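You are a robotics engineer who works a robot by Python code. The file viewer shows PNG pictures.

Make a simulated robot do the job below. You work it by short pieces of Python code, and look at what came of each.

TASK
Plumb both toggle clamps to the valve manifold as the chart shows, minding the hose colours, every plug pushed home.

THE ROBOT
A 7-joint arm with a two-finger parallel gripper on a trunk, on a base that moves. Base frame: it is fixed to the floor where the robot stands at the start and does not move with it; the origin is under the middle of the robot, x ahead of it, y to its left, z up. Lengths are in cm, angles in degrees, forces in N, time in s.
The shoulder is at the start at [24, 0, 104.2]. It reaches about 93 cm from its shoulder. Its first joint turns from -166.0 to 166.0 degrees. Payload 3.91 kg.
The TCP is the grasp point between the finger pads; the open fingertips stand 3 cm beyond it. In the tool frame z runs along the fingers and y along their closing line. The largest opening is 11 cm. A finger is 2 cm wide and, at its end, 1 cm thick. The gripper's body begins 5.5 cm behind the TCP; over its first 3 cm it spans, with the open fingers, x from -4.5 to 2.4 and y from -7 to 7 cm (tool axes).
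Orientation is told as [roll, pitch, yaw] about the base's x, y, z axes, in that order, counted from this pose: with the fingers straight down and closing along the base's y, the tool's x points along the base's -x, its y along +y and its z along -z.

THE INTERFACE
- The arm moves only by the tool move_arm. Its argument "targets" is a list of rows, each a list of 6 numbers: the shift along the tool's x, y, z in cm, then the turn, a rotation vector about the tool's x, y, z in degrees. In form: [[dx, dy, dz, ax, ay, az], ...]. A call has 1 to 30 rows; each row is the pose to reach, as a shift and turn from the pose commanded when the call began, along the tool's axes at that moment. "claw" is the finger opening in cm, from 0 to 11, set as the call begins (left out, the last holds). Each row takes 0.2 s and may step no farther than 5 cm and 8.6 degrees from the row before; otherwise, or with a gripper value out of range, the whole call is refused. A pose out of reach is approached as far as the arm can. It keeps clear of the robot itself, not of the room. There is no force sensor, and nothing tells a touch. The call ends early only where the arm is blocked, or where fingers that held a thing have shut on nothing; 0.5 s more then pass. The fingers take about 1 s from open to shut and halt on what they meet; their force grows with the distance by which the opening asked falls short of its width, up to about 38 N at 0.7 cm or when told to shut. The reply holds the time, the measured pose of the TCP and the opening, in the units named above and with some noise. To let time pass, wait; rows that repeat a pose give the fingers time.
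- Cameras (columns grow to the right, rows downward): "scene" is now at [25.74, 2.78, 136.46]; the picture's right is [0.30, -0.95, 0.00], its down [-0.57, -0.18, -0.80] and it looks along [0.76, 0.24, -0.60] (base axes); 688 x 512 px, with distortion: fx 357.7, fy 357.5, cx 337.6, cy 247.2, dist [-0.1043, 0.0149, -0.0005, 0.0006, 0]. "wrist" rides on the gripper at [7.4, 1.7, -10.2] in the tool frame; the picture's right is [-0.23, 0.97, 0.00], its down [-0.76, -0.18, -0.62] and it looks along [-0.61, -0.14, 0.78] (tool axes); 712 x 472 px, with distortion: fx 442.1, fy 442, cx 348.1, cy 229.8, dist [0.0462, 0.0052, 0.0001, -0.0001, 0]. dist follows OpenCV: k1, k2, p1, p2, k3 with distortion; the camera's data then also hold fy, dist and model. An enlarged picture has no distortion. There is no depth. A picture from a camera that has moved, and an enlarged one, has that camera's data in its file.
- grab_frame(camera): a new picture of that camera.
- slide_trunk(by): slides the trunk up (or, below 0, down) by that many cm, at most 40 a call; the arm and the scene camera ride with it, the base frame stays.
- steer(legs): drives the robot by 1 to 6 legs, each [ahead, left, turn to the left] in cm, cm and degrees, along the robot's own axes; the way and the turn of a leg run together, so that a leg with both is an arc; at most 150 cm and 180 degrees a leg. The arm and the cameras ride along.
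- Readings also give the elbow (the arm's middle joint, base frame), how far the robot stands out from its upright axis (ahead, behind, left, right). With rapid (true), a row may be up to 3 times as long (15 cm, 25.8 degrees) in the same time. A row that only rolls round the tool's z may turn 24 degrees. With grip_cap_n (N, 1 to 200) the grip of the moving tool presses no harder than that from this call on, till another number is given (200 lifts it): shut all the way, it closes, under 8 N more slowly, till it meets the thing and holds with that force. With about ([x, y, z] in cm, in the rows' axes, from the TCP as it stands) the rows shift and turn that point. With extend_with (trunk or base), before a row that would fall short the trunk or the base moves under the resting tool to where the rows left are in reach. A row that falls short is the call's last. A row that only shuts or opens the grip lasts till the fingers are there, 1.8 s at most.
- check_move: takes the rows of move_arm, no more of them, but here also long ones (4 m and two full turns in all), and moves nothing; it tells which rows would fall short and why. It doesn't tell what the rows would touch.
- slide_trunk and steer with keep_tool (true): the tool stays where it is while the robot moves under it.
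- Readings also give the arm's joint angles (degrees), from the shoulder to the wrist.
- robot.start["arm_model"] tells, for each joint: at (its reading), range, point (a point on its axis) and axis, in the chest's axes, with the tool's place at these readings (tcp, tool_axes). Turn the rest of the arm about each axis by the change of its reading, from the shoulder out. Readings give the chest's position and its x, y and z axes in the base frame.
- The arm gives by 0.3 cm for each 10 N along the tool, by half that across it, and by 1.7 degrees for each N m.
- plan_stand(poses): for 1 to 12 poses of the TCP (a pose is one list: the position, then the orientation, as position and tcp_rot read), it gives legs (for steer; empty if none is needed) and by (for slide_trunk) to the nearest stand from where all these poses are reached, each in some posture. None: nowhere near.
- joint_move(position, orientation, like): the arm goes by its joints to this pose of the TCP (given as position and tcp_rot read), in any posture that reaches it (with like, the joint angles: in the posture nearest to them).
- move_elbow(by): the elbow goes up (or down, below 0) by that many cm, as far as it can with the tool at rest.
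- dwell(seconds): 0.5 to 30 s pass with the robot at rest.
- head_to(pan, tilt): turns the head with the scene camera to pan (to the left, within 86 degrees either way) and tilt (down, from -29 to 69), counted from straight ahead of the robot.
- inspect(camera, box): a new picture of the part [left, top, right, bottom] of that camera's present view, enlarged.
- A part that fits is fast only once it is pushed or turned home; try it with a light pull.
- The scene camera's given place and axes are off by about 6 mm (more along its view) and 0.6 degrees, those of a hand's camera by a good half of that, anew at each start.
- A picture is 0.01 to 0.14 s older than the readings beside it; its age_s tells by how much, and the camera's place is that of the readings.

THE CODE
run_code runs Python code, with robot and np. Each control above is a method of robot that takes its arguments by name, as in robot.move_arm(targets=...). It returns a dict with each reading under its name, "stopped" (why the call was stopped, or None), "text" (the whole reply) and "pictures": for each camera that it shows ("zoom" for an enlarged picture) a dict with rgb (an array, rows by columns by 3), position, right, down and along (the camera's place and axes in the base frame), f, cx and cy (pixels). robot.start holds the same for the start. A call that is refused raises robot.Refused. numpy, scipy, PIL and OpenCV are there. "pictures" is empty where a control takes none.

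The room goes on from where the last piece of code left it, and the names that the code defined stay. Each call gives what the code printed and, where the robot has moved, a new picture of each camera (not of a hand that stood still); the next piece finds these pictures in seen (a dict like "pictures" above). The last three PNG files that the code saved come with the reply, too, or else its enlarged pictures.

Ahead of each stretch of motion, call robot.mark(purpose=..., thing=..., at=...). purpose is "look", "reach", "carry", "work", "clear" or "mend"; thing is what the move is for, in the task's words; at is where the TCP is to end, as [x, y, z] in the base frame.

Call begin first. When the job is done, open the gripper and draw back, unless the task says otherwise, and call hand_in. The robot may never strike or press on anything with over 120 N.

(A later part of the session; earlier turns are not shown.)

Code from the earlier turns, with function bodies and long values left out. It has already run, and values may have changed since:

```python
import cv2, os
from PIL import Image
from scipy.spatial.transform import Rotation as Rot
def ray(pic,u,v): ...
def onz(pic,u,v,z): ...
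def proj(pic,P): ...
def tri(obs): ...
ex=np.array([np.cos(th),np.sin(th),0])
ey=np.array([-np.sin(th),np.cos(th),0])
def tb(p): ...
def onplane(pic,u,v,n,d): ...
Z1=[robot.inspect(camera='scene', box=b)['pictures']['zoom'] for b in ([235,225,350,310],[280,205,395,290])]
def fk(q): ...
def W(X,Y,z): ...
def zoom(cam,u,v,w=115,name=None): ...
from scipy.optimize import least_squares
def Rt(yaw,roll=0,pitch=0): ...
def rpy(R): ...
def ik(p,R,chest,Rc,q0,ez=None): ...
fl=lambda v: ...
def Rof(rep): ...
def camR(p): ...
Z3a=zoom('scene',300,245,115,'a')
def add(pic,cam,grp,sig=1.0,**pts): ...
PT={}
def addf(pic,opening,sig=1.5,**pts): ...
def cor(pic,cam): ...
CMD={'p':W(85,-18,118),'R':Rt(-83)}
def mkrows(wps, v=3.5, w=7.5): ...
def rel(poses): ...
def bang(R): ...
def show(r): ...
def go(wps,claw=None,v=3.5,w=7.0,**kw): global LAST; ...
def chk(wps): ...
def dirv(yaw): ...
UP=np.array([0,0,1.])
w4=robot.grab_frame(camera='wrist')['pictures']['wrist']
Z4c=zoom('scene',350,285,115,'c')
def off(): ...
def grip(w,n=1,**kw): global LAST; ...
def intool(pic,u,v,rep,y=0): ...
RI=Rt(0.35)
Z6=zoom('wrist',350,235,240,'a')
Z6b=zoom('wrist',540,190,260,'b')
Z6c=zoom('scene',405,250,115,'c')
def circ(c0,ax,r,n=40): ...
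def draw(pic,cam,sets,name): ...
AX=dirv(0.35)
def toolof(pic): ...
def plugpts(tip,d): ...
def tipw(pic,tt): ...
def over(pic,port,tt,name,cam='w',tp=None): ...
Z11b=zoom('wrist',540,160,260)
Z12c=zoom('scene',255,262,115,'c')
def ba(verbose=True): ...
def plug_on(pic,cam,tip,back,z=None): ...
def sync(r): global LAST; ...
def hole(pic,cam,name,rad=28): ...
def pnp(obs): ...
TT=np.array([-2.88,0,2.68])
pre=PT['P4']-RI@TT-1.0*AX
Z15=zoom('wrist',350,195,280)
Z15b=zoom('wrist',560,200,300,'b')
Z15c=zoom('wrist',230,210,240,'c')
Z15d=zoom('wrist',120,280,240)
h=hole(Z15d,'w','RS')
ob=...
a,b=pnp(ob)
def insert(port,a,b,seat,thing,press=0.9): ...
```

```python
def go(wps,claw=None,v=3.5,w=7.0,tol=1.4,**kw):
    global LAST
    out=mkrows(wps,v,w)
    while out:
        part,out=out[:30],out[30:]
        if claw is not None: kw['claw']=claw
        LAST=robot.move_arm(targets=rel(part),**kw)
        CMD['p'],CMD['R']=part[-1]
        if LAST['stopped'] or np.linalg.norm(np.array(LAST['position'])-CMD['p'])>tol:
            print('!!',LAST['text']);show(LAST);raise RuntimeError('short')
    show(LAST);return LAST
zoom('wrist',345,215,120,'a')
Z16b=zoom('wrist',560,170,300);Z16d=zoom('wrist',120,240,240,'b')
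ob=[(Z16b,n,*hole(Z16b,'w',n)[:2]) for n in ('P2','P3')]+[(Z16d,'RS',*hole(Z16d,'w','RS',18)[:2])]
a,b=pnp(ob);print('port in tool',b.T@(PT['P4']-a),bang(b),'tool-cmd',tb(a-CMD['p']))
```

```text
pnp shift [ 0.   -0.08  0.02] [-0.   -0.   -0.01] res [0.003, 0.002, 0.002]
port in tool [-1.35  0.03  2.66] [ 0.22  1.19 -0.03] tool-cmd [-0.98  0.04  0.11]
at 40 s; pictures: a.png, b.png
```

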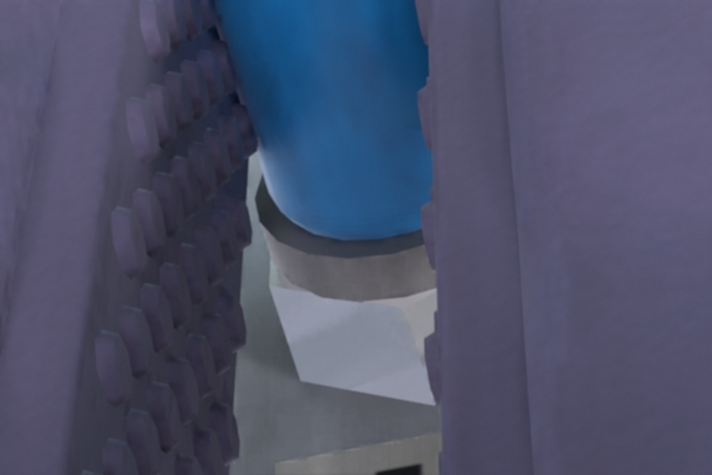

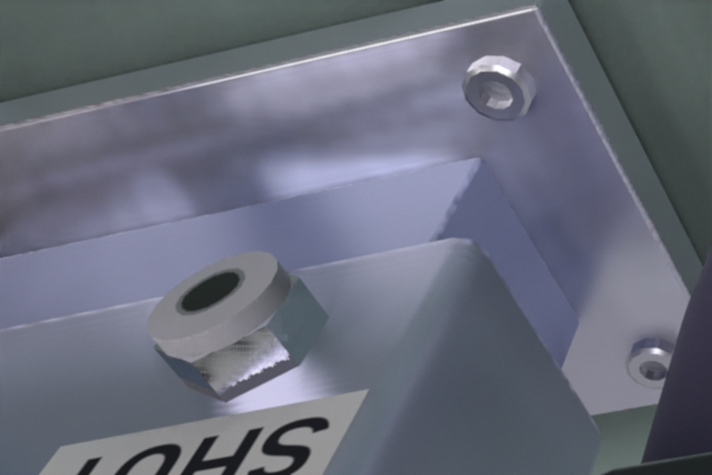

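```python
robot.mark(purpose='work', thing='light pull on the plug in valve port 4', at=fl(CMD['p']-1.3*AX))
go([(CMD['p']-1.3*AX,RI)],v=0.7)
z=zoom('wrist',345,215,120,'a');print('tool-cmd',tb(toolof(z)[0]-CMD['p']))
for n,u,v in [('V top fl',(112,166),(203,285)),('V top bl',(117,56),(203,226))]:
    p,e=tri([(cor(Z3a,'s'),*u),(cor(Z1[1],'s'),*v)]);print(n,tb(p),e)
p,e=tri([(cor(Z12c,'s'),194,85),(cor(Z1[0],'s'),335,174)]);print('L top fr',tb(p),e)
a6,b6=toolof(Z6)
for uv in [(316,188),(306,125),(293,85)]:
    p=onplane(cor(Z6c,'s'),*uv,b6[:,2],b6[:,2]@a6-5.5);print('body',b6.T@(p-a6))
a4,b4=toolof(w4)
for uv in [(338,376),(512,343)]:
    p=onplane(cor(Z4c,'s'),*uv,b4[:,2],b4[:,2]@a4-5.5);print('body',b4.T@(p-a4))
```

```text
t 40.9 pos [ 94.78 -18.39  92.9 ] cmd [ 94.62 -18.48  92.8 ] ang [ 0.  -0.4  0.2] w 1.23 q [-52.3, 87.5, 92.4, 111.9, -86.4, -88.4, -60.2] elbow [ 73.65  11.04 114.54] chest z 116.05  
tool-cmd [0.19 0.04 0.21]
V top fl [97.66 -5.5  93.44] [0.004203914731508457, 0.004203914731494446]
V top bl [102.31  -5.49  93.21] [0.022019935176080595, 0.022019935176092142]
L top fr [97.43  0.45 93.33] [0.01250063206491697, 0.012500632064922456]
body [ 2.27  5.66 -5.5 ]
body [ 0.07  5.52 -5.5 ]
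body [-1.4   5.61 -5.5 ]
body [ 2.33 -5.54 -5.5 ]
body [-2.15 -5.64 -5.5 ]
at 41 s; pictures: scene, wrist, a.png
```

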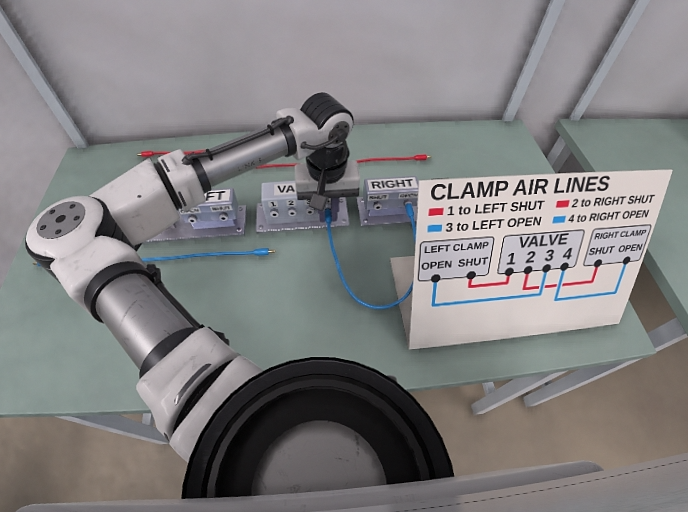

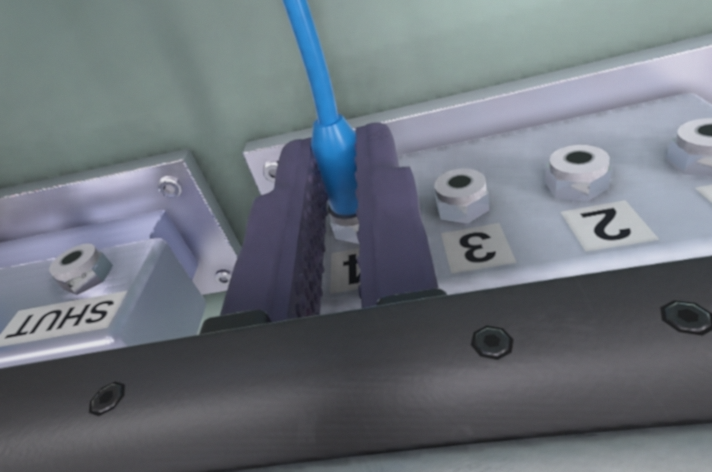

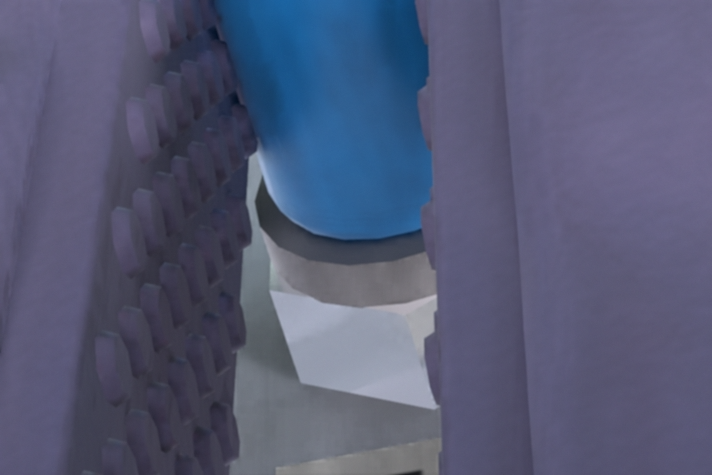

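```python
robot.mark(purpose='clear', thing='blue hose plug in valve port 4', at=fl(CMD['p']+3.5*UP))
grip(3.2)
zoom('wrist',345,215,120,'b')
t,y=plug_on(Z12c,'s',(471,382),(333,389))
g=t-2.9*dirv(y);g[2]=88.26
robot.mark(purpose='reach', thing='second blue hose, right plug', at=fl(g))
go([(CMD['p']+3.2*UP-0.3*AX,RI),(W(91.5,-10,96),Rt(-50)),(g+3.5*UP,Rt(y))])
Z17=zoom('wrist',345,125,240);draw(Z17,'w',[(plugpts(t,dirv(y)),(0,255,0))],'a')
zoom('scene',345,215,115,'c');
```

```text
t 41.7 pos [ 94.66 -18.32  92.8 ] cmd [ 94.62 -18.48  92.8 ] ang [0.1 0.2 0.2] w 3.27 q [-52.2, 87.4, 92.5, 111.8, -86.7, -88.7, -60.1] elbow [ 73.65  11.04 114.54] chest z 116.15  
tip [90.4  -7.23 85.48] back [90.52 -2.72 85.48] len 4.5122503169918975 yaw -91.55282028286173
t 45.5 pos [90.47 -4.26 91.7 ] cmd [90.48 -4.33 91.76] ang [  0.    0.1 -91.8] w 3.27 q [-73.7, 87.3, 94.5, 117.3, -85.5, -87.4, 47.5] elbow [ 62.24  18.18 114.4 ] chest z 116.11
at 46 s; pictures: scene, wrist, b.png, a.png, c.png
```

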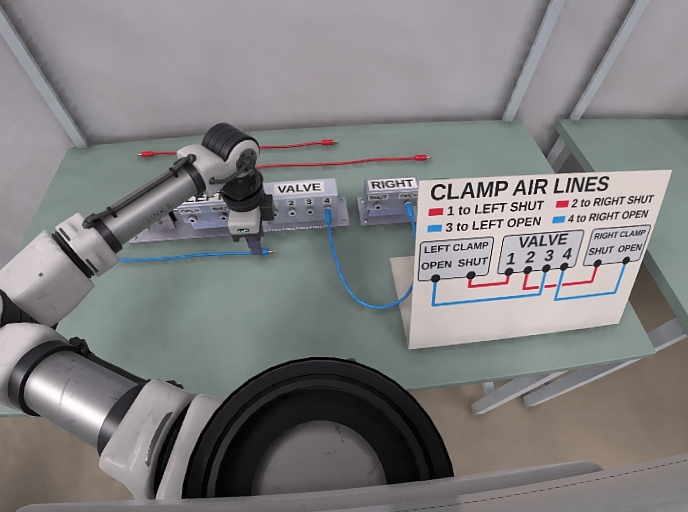

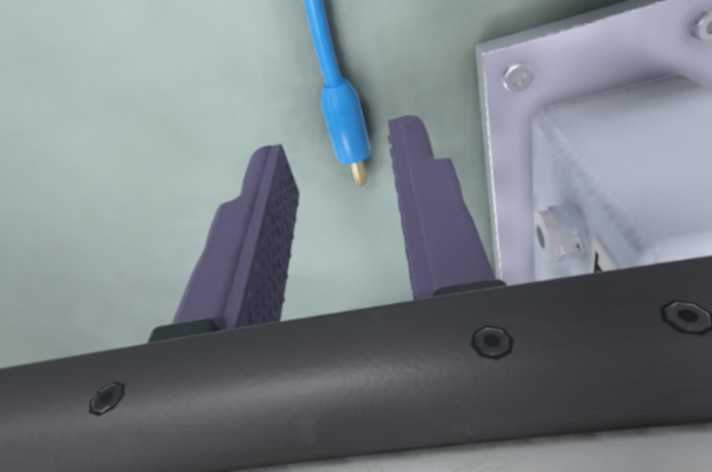

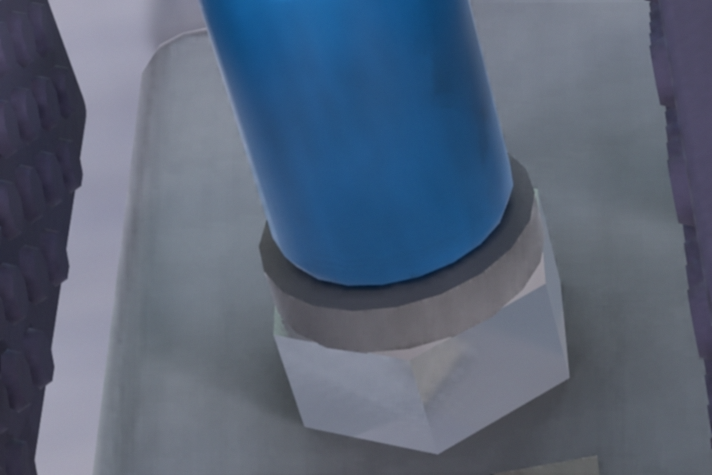

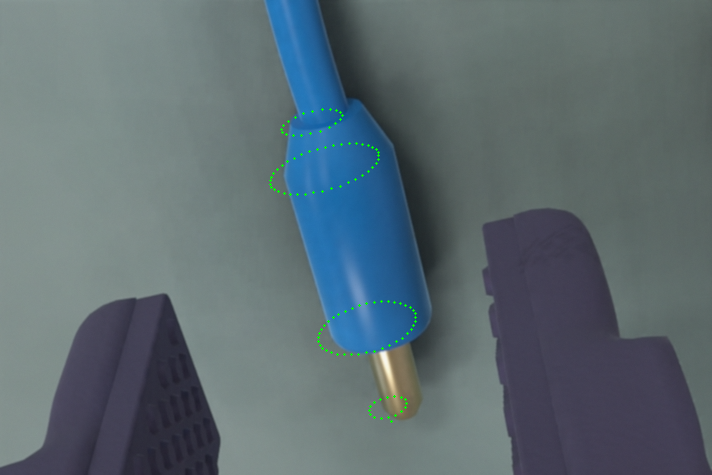

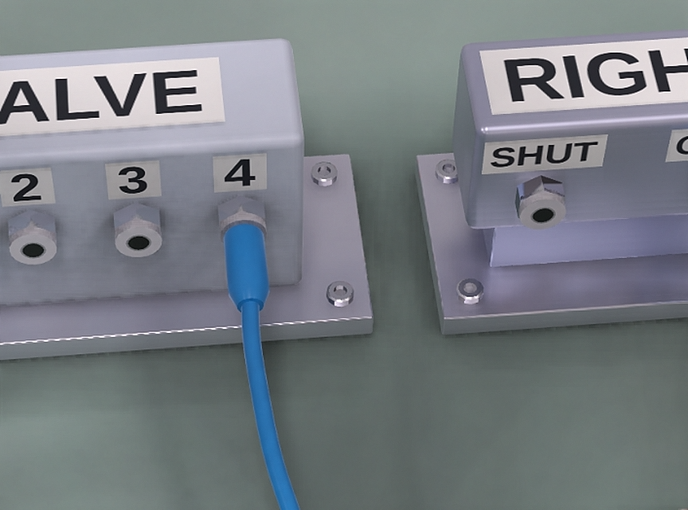

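```python
g2=g+0.17*ex;g2[2]=88.3
go([(g2,Rt(y))],v=2)
G18=zoom('wrist',350,195,280);print(tb(toolof(G18)[0]))
grip(0)
Z18=zoom('wrist',350,195,280);print(tb(toolof(Z18)[0]))
draw(Z18,'w',[(plugpts(tipw(Z18,TT),dirv(y)),(0,255,0))],'b')
assert 1.1<LAST['gripper_width']<1.4
pre=PT['P3']-RI@TT-1.0*AX
robot.mark(purpose='carry', thing='blue hose plug to valve port 3', at=fl(pre))
go([(W(90.4,-4.8,91),Rt(-86)),(W(90.3,-11,93.6),Rt(-42)),(pre,RI)])
Z19=zoom('wrist',350,195,280);over(Z19,'P3',TT,'a')
Z19b=zoom('wrist',560,200,300,'c')
ob=[(Z19b,n,*hole(Z19b,'w',n)[:2]) for n in ('P2','P1')]
a,b=pnp(ob);print('port in tool',b.T@(PT['P3']-a),bang(b),'tool-cmd',tb(a-CMD['p']))
```

```text
t 46.3 pos [90.62 -4.21 88.23] cmd [90.65 -4.33 88.3 ] ang [ -0.1   0.1 -91.7] w 3.27 q [-73.2, 84.6, 98.1, 116.0, -81.5, -85.4, 47.7] elbow [ 62.39  18.19 112.44] chest z 116.11  
[90.71 -4.29 88.13]
t 47.1 pos [90.62 -4.22 88.24] cmd [90.65 -4.33 88.3 ] ang [ -0.1   0.1 -91.7] w 1.25 q [-73.2, 84.6, 98.1, 116.0, -81.5, -85.4, 47.7] elbow [ 62.39  18.19 112.44] chest z 116.11  
[90.71 -4.3  88.15]
t 50.8 pos [ 92.33 -14.7   92.87] cmd [ 92.35 -14.84  92.9 ] ang [-0.1 -0.1  0.2] w 1.25 q [-59.4, 85.2, 91.5, 116.7, -85.0, -90.7, -58.0] elbow [ 70.19  13.91 113.04] chest z 116.13  
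tip - port [-0.96  0.03 -0.08] ang [-0.06 -0.13  0.49] tool-cmd [ 0.04  0.03 -0.09]
pnp shift [-0.03  0.05 -0.05] [-0.  0.  0.] res [0.004, 0.003]
port in tool [-3.87 -0.09  2.55] [-0.06 -0.13  0.49] tool-cmd [ 0.    0.08 -0.14]
at 51 s; pictures: scene, wrist, b.png, a.png, c.png
```

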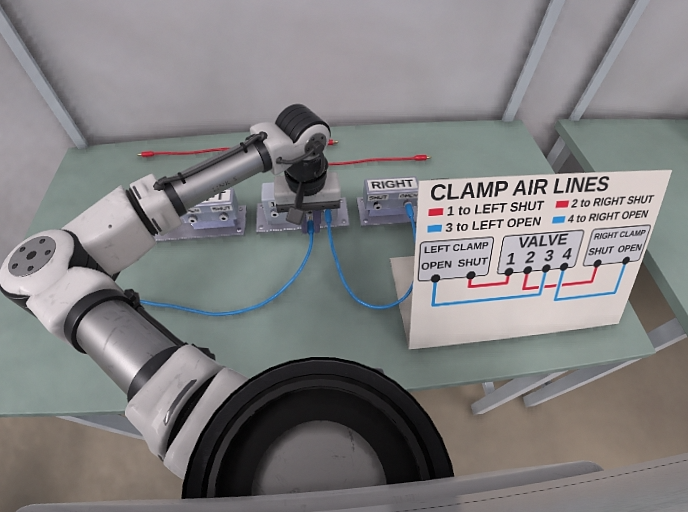

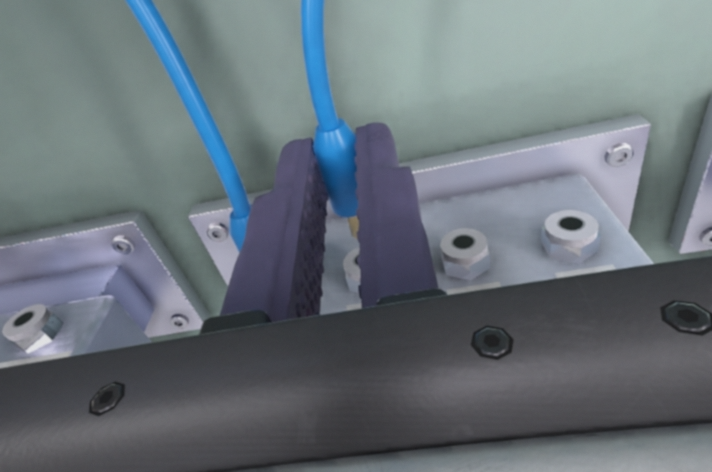

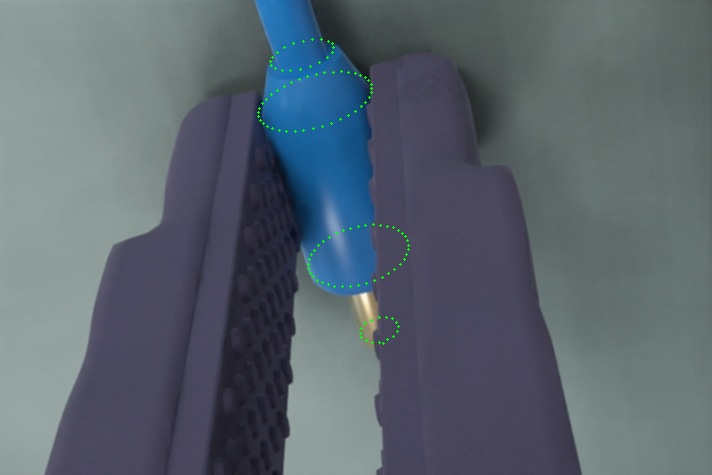

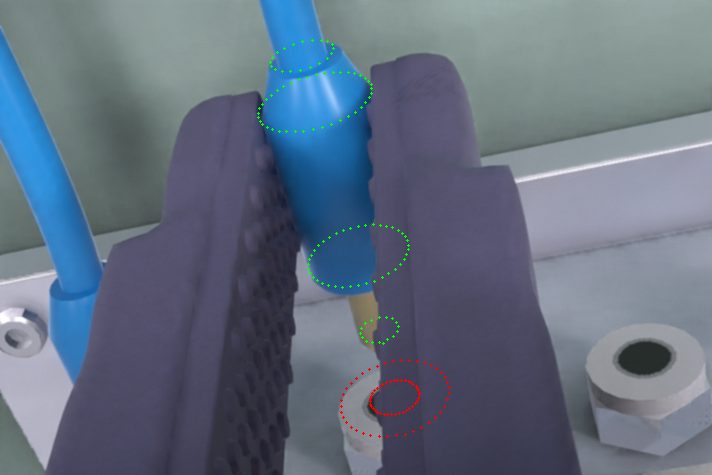

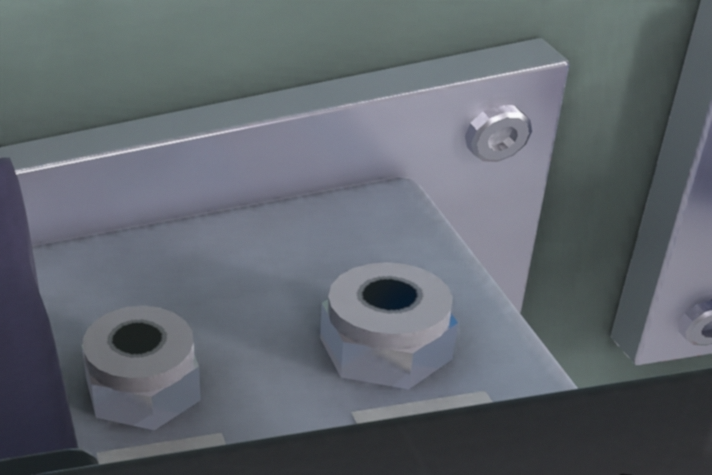

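```python
Z19d=zoom('wrist',120,290,240)
ob=[(Z19b,n,*hole(Z19b,'w',n)[:2]) for n in ('P2','P1')]+[(Z19d,'RS',*hole(Z19d,'w','RS',18)[:2])]
a,b=pnp(ob);print('port in tool',b.T@(PT['P3']-a))
def tug(thing,back=1.3):
    robot.mark(purpose='work', thing=thing, at=fl(CMD['p']-back*AX))
    go([(CMD['p']-back*AX,RI)],v=0.7)
    z=zoom('wrist',345,215,120,'c');print('tool-cmd',tb(toolof(z)[0]-CMD['p']))
home,ok=insert('P3',a,b,[-1.45,0,2.66],'push blue hose plug home in valve port 3',press=1.0)
if ok: tug('light pull on the plug in valve port 3')
```

```text
pnp shift [-0.05  0.04 -0.04] [ 0.02  0.01 -0.03] res [0.007, 0.005, 0.006]
port in tool [-3.89 -0.08  2.56]
travel 2.438565433741952 lateral [ 0.   -0.08  0.11]
t 52.3 pos [ 93.8  -14.84  93.13] cmd [ 93.99 -14.91  93.01] ang [-0.1  0.3  0.4] w 1.25 q [-57.8, 85.2, 91.0, 113.6, -85.5, -91.1, -56.6] elbow [ 70.79  13.45 113.33] chest z 116.15  
lag 0.20159253570310118
t 53.7 pos [ 94.77 -14.66  93.18] cmd [ 95.79 -14.89  93.01] ang [0.1 1.6 0.1] w 1.26 q [-55.9, 85.1, 90.7, 110.1, -86.4, -92.0, -54.8] elbow [ 71.85  12.56 113.24] chest z 116.24  
tool-home [0.08 0.02 0.09]
t 54.6 pos [ 94.78 -14.84  92.98] cmd [ 94.49 -14.9   93.01] ang [ 0.  -0.4  0.4] w 1.25 q [-57.0, 84.9, 90.6, 112.3, -84.6, -91.1, -56.0] elbow [ 71.4   12.85 112.81] chest z 116.32  
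tool-cmd [0.24 0.1  0.06]
at 55 s; pictures: scene, wrist, a.png, b.png, c.png
```

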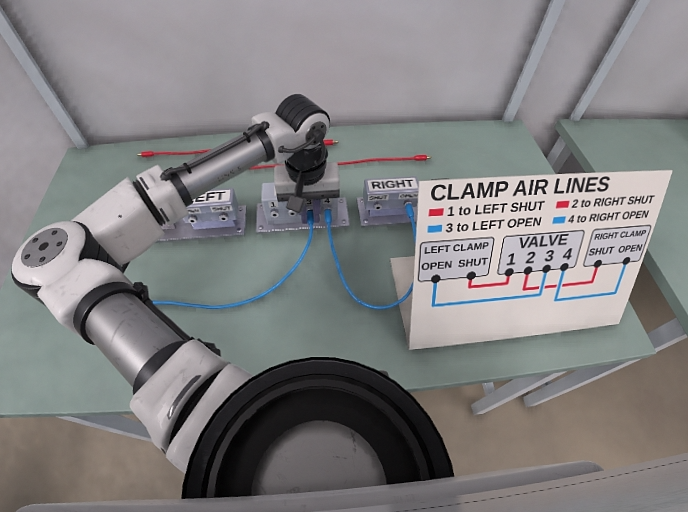

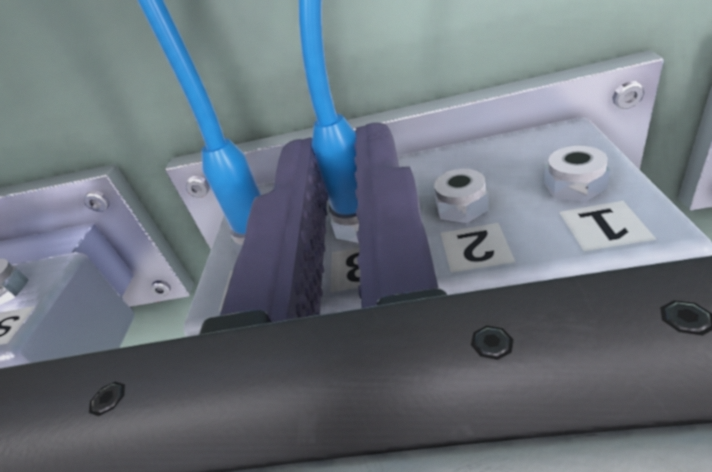

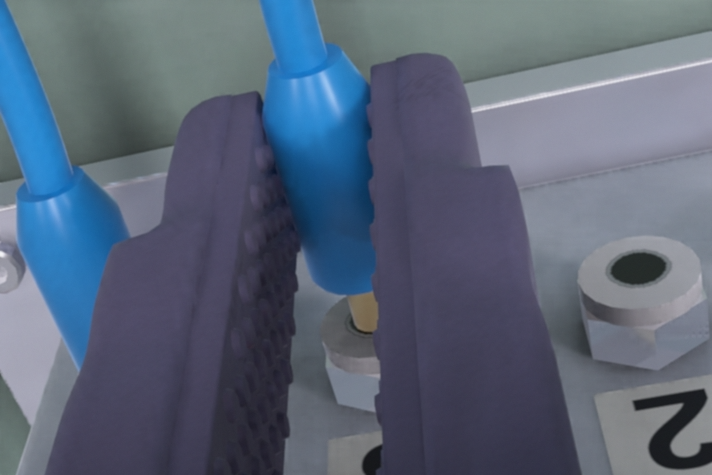

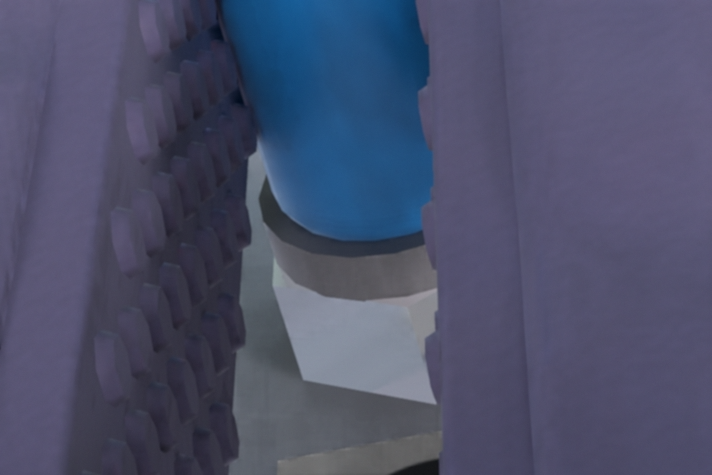

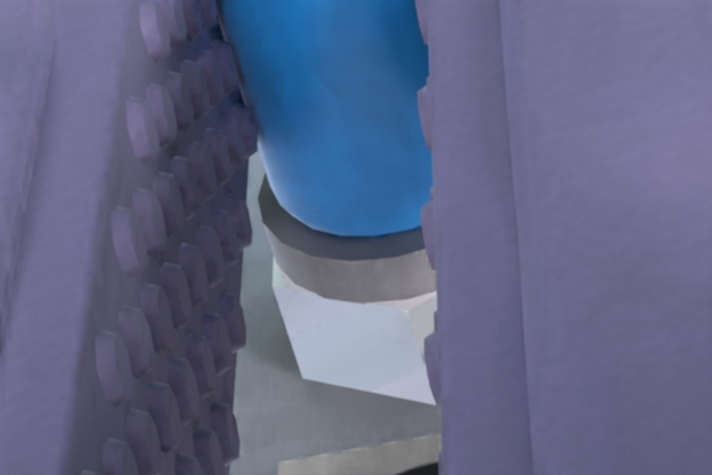

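```python
c=cor(seen['scene'],'s')
pts=[PT['P3']-3*AX]+[onz(c,u,v,z) for u,v,z in [(309,250,88.5),(290,279,86),(255,301,85.3),(215,307,85.3),(180,304,85.3),(155,303,85.3)]]
L=sum(np.linalg.norm(pts[i+1]-pts[i]) for i in range(len(pts)-1));print([tb(p) for p in pts],L)
d=pts[-1]-pts[-3];d/=np.linalg.norm(d);est=pts[-1]+d*(44.5+1.5-L);print(tb(est),tb(d))
robot.mark(purpose='clear', thing='blue hose plug in valve port 3', at=fl(CMD['p']+3.5*UP))
grip(2.7)
robot.mark(purpose='reach', thing='free plug of the second blue hose', at=fl(est+3*UP))
est[2]=96.5
go([(CMD['p']+3.2*UP-0.3*AX,RI),(est-1.0*ey,Rt(85))])
Z20=zoom('wrist',345,100,300,'a')
```

```text
[array([ 93.23, -14.83,  90.22]), array([ 88.22, -14.15,  88.5 ]), array([ 83.47, -10.11,  86.  ]), array([79.65, -3.36, 85.3 ]), array([78.96,  4.18, 85.3 ]), array([80.07, 11.04, 85.3 ]), array([80.61, 16.04, 85.3 ])] 39.393221691658916
[81.52 22.58 85.3 ] [0.14 0.99 0.  ]
t 55.3 pos [ 94.4  -14.88  92.95] cmd [ 94.49 -14.9   93.01] ang [0.1 0.  0.4] w 2.63 q [-57.1, 84.8, 90.7, 112.5, -84.9, -91.4, -56.1] elbow [ 71.22  12.76 113.13] chest z 116.25  
t 58.7 pos [81.58 21.88 96.32] cmd [81.52 21.58 96.5 ] ang [-0.2  0.3 84.9] w 2.63 q [-101.0, 87.0, 86.7, 104.7, -88.2, -93.9, -88.8] elbow [ 45.41  20.84 114.61] chest z 116.13
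at 59 s; pictures: scene, wrist, a.png
```

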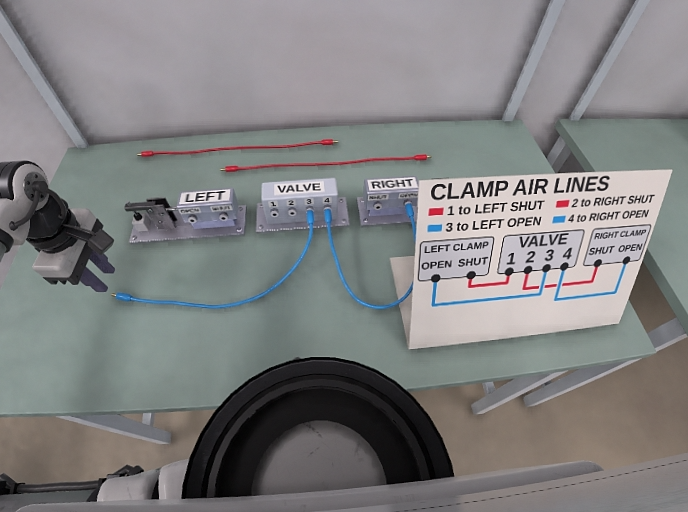

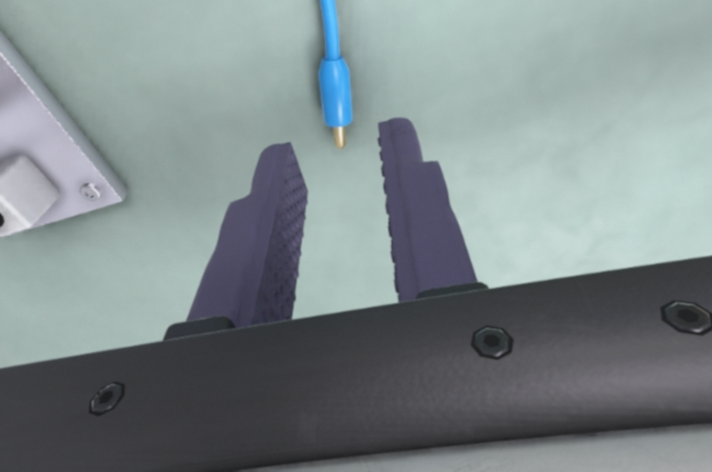

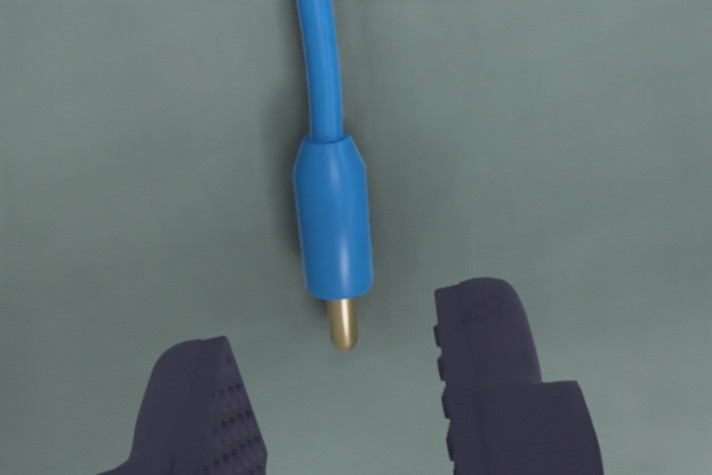

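```python
s20=seen['scene']
R20a=zoom('scene',300,150,115);R20b=zoom('scene',410,160,115);R20c=zoom('scene',185,160,115)
t,y=plug_on(Z20,'w',(345,351),(326,137))
g=t-2.88*dirv(y);g[2]=88.3
o=(toolof(Z20)[0]-CMD['p']);print('off',tb(o));g[:2]-=0.5*o[:2]
robot.mark(purpose='reach', thing='free plug of the second blue hose', at=fl(g))
go([(g+3*UP,Rt(y)),(g,Rt(y))],v=2.5,claw=3.2)
G21=zoom('wrist',350,195,280);print(tb(toolof(G21)[0]))
grip(0)
Z21=zoom('wrist',350,195,280);print(tb(toolof(Z21)[0]))
draw(Z21,'w',[(plugpts(tipw(Z21,TT),dirv(y)),(0,255,0))],'b')
assert 1.1<LAST['gripper_width']<1.4
pre=PT['LO']-RI@TT-1.0*AX
robot.mark(purpose='carry', thing='blue hose plug to LEFT OPEN', at=fl(pre))
go([(g+2.8*UP+0.5*ex-1*ey,Rt(y-7)),(W(88.5,12,93.3),Rt(28)),(pre,RI)])
Z22=zoom('wrist',350,195,280);over(Z22,'LO',TT,'a')
Z22b=zoom('wrist',560,200,300,'c')
print(hole(Z22b,'w','LS'),proj(cor(Z22b,'w'),[PT[n] for n in ('LS','sL','Lfr','Vfl')]))
```

```text
tip [82.82 25.22 85.48] back [81.69 20.83 85.48] len 4.525563167629514 yaw 75.60839551248915
off [-0.04  0.23 -0.14]
t 60.0 pos [82.1  22.31 88.34] cmd [82.12 22.31 88.3 ] ang [-0.1  0.1 75.8] w 3.24 q [-100.1, 81.6, 94.0, 102.0, -81.1, -87.8, -78.4] elbow [ 46.13  20.39 110.52] chest z 116.14  
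[82.16 22.26 88.23]
t 60.8 pos [82.05 22.31 88.33] cmd [82.12 22.31 88.3 ] ang [-0.1  0.1 75.8] w 1.27 q [-100.2, 81.5, 94.0, 102.1, -81.0, -87.8, -78.4] elbow [ 45.69  20.67 110.24] chest z 116.14  
[82.11 22.26 88.22]
t 63.8 pos [92.08  9.16 93.11] cmd [92.13  9.18 93.  ] ang [-0.2  0.1  0.4] w 1.27 q [-81.7, 86.3, 90.9, 103.9, -86.4, -90.0, -22.9] elbow [ 57.23  19.7  113.91] chest z 116.17  
tip - port [-1.09  0.03 -0.04] ang [-0.19  0.09  0.38] tool-cmd [-0.09  0.05 -0.04]
None [[-479.64  443.13]
 [-521.64  320.28]
 [-590.71  279.43]
 [-695.83  313.17]]
at 64 s; pictures: scene, wrist, b.png, a.png, c.png
```

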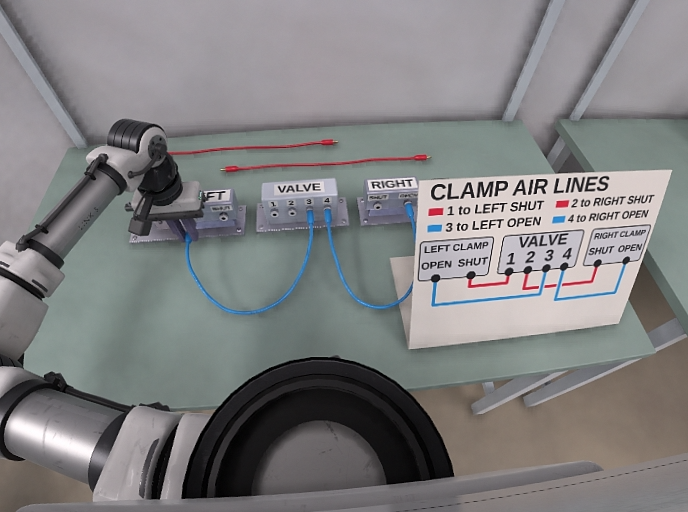

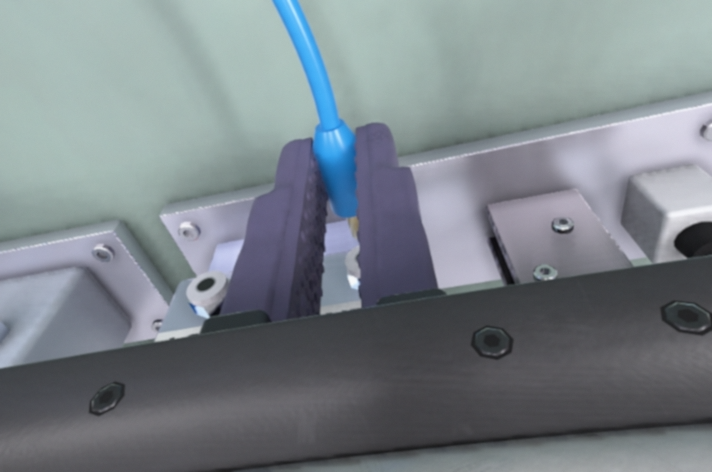

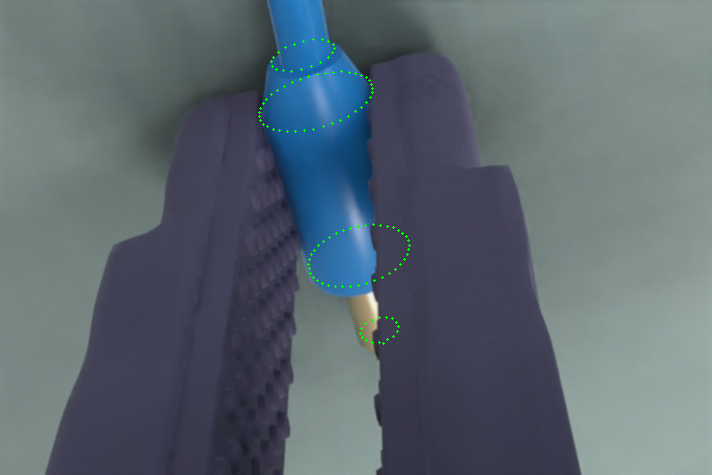

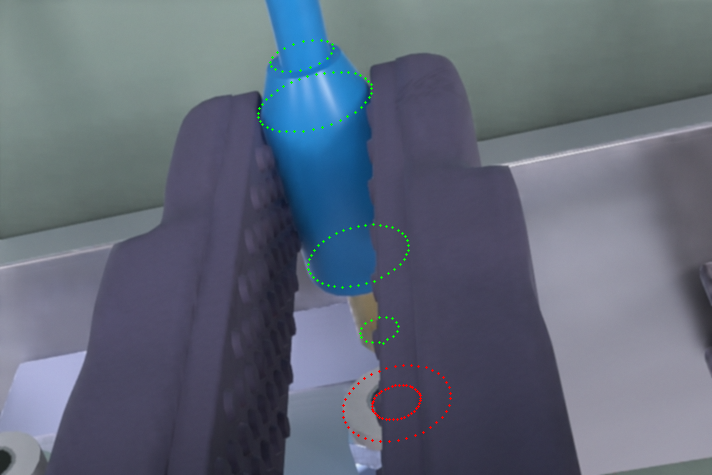

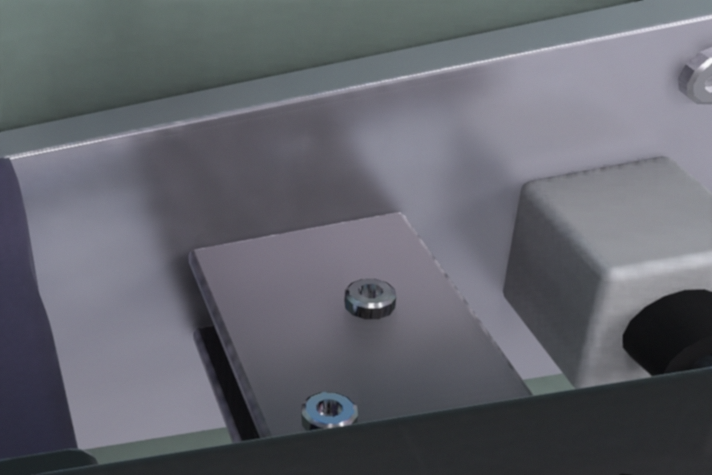

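```python
Z22d=zoom('wrist',170,270,240);h=hole(Z22d,'w','LS',18);print(h,proj(cor(Z22d,'w'),PT['LS']))
a,b=pnp([(Z22d,'LS',*h[:2])]);print('port in tool',b.T@(PT['LO']-a))
assert np.linalg.norm(a-toolof(Z22d)[0])<0.2
home,ok=insert('LO',a,b,[-1.48,0,2.68],'push blue hose plug home in LEFT OPEN',press=1.0)
if ok: tug('light pull on the plug in LEFT OPEN')
```

```text
(454.9929478138223, 281.7891396332863, 1418) [451.67 286.58]
pnp shift [ 0.03 -0.04  0.05] [-0. -0. -0.] res [0.002]
port in tool [-3.95  0.    2.68]
travel 2.4668037213779646 lateral [-0.    0.   -0.01]
t 64.9 pos [93.55  9.24 93.04] cmd [93.8   9.19 93.  ] ang [-0.4  0.4  0.2] w 1.27 q [-79.2, 86.0, 90.6, 100.5, -86.5, -90.4, -22.0] elbow [ 59.15  19.4  113.56] chest z 116.16  
lag 0.13913948517405186
t 66.4 pos [94.53  9.23 92.96] cmd [95.6  9.2 93. ] ang [-0.1  1.4  0.1] w 1.27 q [-76.8, 86.0, 90.6, 97.5, -86.6, -91.4, -21.3] elbow [ 60.22  19.   113.68] chest z 116.11  
tool-home [ 0.04  0.07 -0.02]
t 67.3 pos [94.41  9.17 92.95] cmd [94.3  9.2 93. ] ang [-0.1 -0.3  0.1] w 1.27 q [-78.3, 85.6, 90.2, 99.5, -85.6, -90.2, -21.6] elbow [ 59.58  19.28 113.29] chest z 116.18  
tool-cmd [ 0.29  0.02 -0.11]
at 67 s; pictures: scene, wrist, a.png, b.png, c.png
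```

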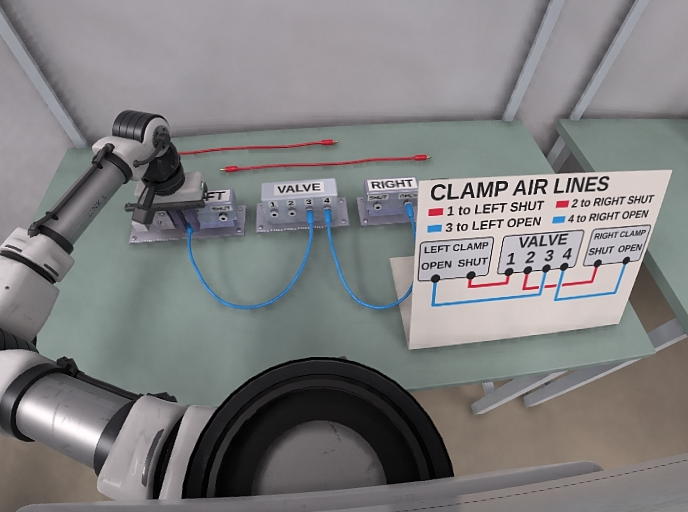

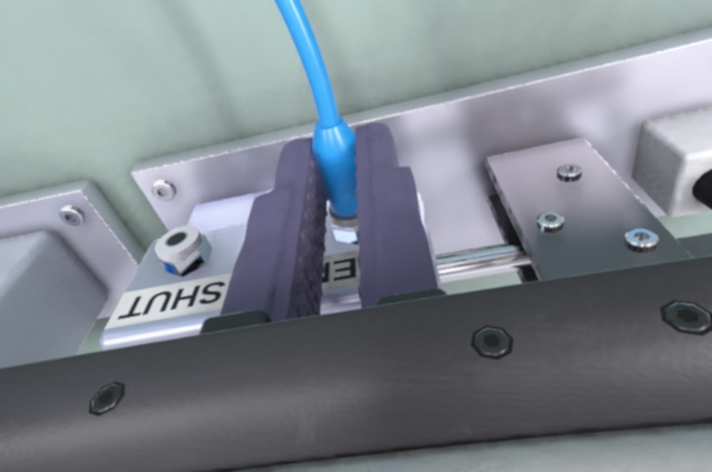

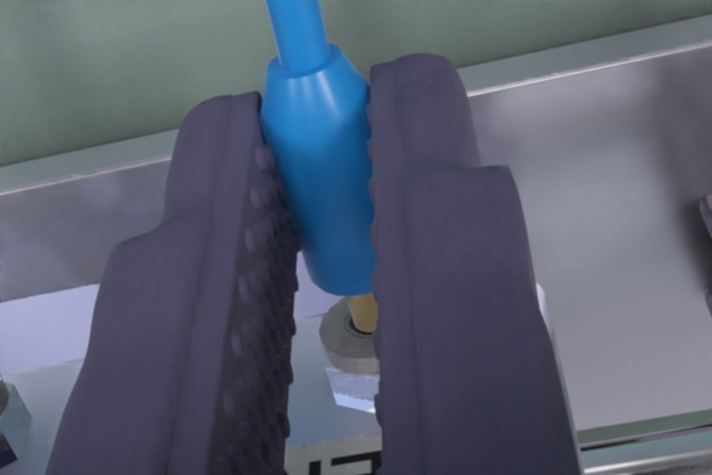

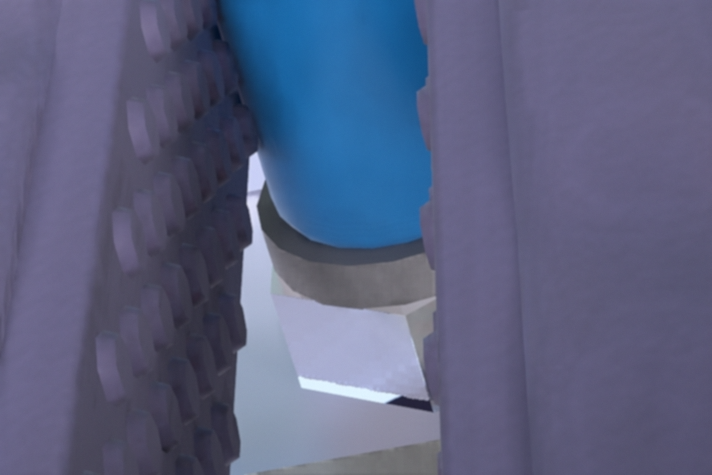

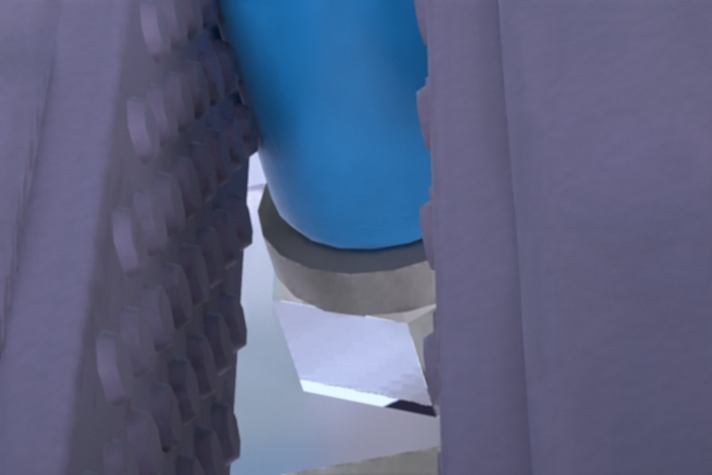

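```python
Image.fromarray(R20a['rgb']).save('a.png');Image.fromarray(R20b['rgb']).save('b.png')
zoom('scene',155,215,115,'c')
c=cor(s20,'s')
print('back edge',tb(onz(c,300,133,85)),tb(onz(c,450,124,85)),'front edge',tb(onz(c,100,413,85)))
c=cor(seen['scene'],'s')
print([tb(onz(c,u,v,85.3))[:2] for u,v in [(205,285),(220,301),(243,307),(270,298),(290,279)]])
print('clamp top',tb(onplane(cor(s20,'s'),158,199,ex,101)),tb(onplane(cor(s20,'s'),128,202,ex,99.5)))
```

```text
back edge [128.41 -13.2   85.  ] [129.49 -54.99  85.  ] front edge [60.74 22.36 85.  ]
[array([83.83,  6.59]), array([80.14,  3.3 ]), array([78.56, -1.17]), array([80.04, -6.22]), array([ 83.85, -10.08])]
clamp top [101.    16.57  92.14] [99.5  22.01 93.53]
at 67 s; pictures: a.png, b.png, c.png
```

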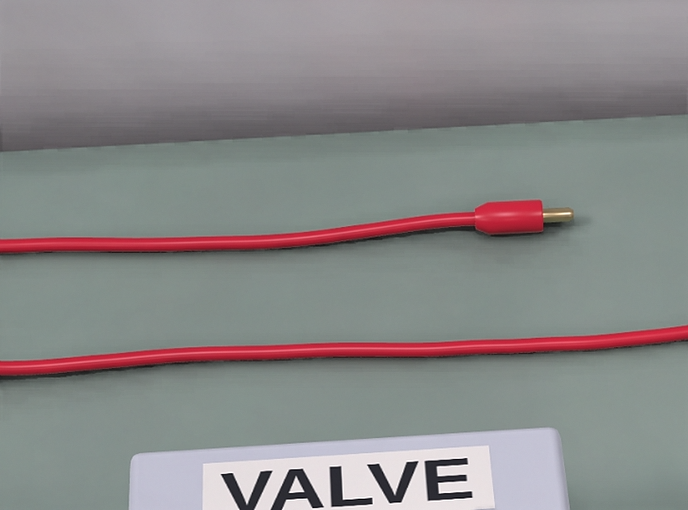

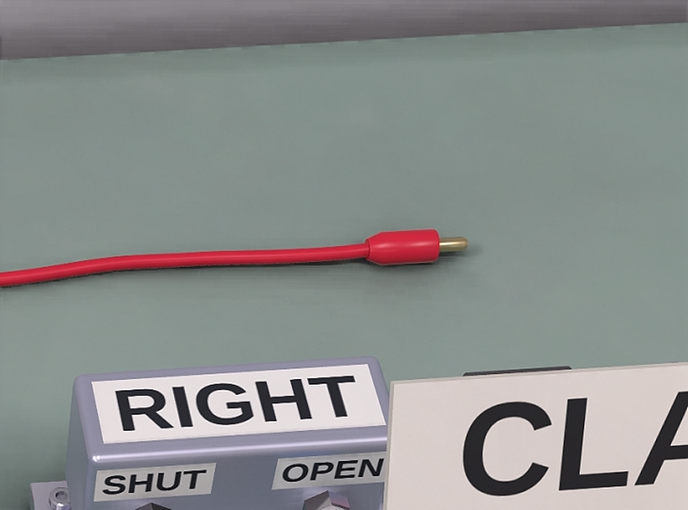

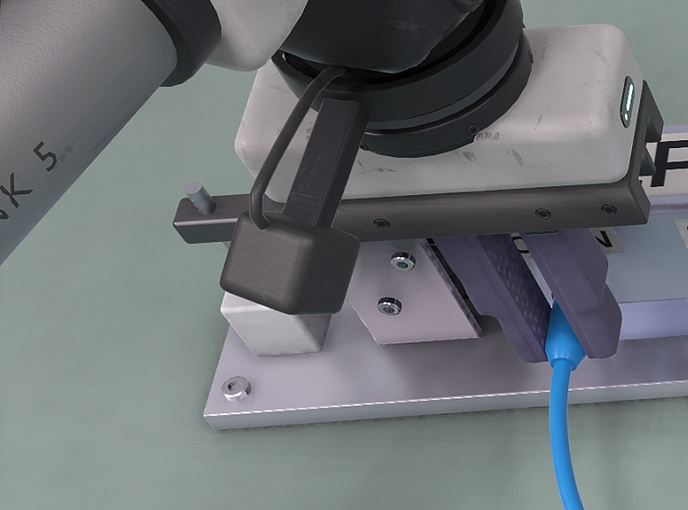

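```python
Z23=zoom('scene',240,170,115,'a')
plug_on(R20a,'s',(574,215),(475,219))
chk([(W(94,9,99),RI),(W(113.5,3,97),Rt(90)),(W(113.5,3,88.3),Rt(90)),(W(112,-2,112),Rt(60,0,-15)),(W(108,-6,143),Rt(0,0,-70)),(W(90,3,143),Rt(-15,0,-70)),(W(75,13,134),Rt(-35,0,-55)),(W(79,-14,118),Rt(-40,0,-20)),(W(87,-22,99),Rt(-25,0,0)),(W(92,-28.8,93),RI)])
```

```text
tip [123.3  -23.07  85.48] back [123.38 -18.64  85.48] len 4.421643033651809 yaw -91.10440654776338
every row is in reach
at 67 s; pictures: scene, wrist, a.png
```

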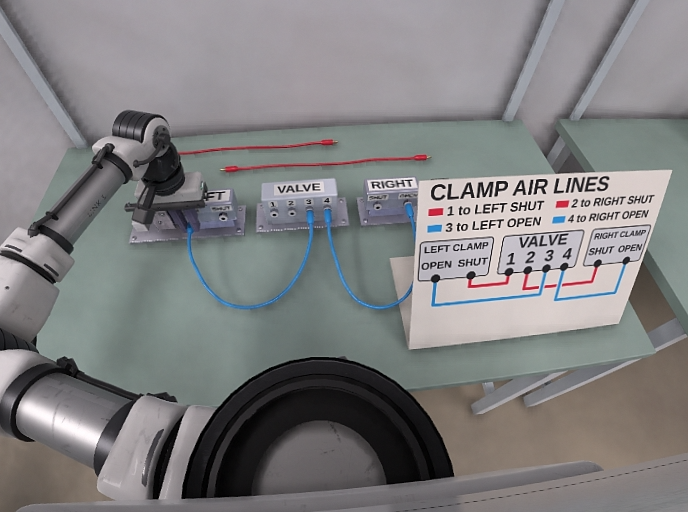

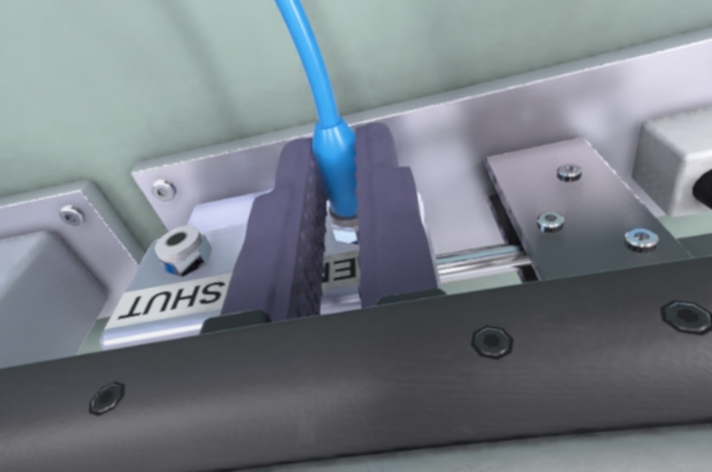

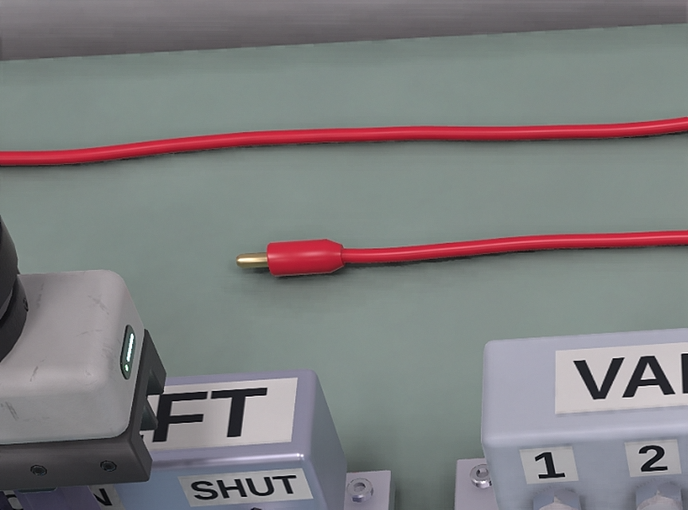

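```python
t,y=plug_on(Z23,'s',(236,260),(343,256))
g=t-2.88*dirv(y);g[2]=88.3
robot.mark(purpose='clear', thing='blue hose plug in LEFT OPEN', at=fl(CMD['p']+5*UP))
grip(3.2)
robot.mark(purpose='reach', thing='near red hose, left plug', at=fl(g))
go([(W(94.1,9.2,98),Rt(5)),(W(100,7,100.5),Rt(38)),(W(109,4,99),Rt(72)),(g+4*UP,Rt(y))])
Z24=zoom('wrist',345,115,260);draw(Z24,'w',[(plugpts(t,dirv(y)),(0,255,0))],'a')
```

```text
tip [115.73   6.75  85.48] back [115.61   2.28  85.48] len 4.470558152611239 yaw 88.39116601060428
t 67.8 pos [94.33  9.32 92.83] cmd [94.3  9.2 93. ] ang [-0.1 -0.   0.5] w 3.22 q [-78.3, 85.6, 90.3, 99.5, -85.7, -90.5, -22.1] elbow [ 59.44  19.33 113.65] chest z 116.21  
t 71.5 pos [115.55   3.81  92.24] cmd [115.65   3.87  92.3 ] ang [ 0.  -0.1 88.2] w 3.22 q [-37.4, 86.9, 89.4, 42.5, -87.4, -88.3, -93.7] elbow [ 79.55   3.97 114.06] chest z 115.93
at 72 s; pictures: scene, wrist, a.png
```

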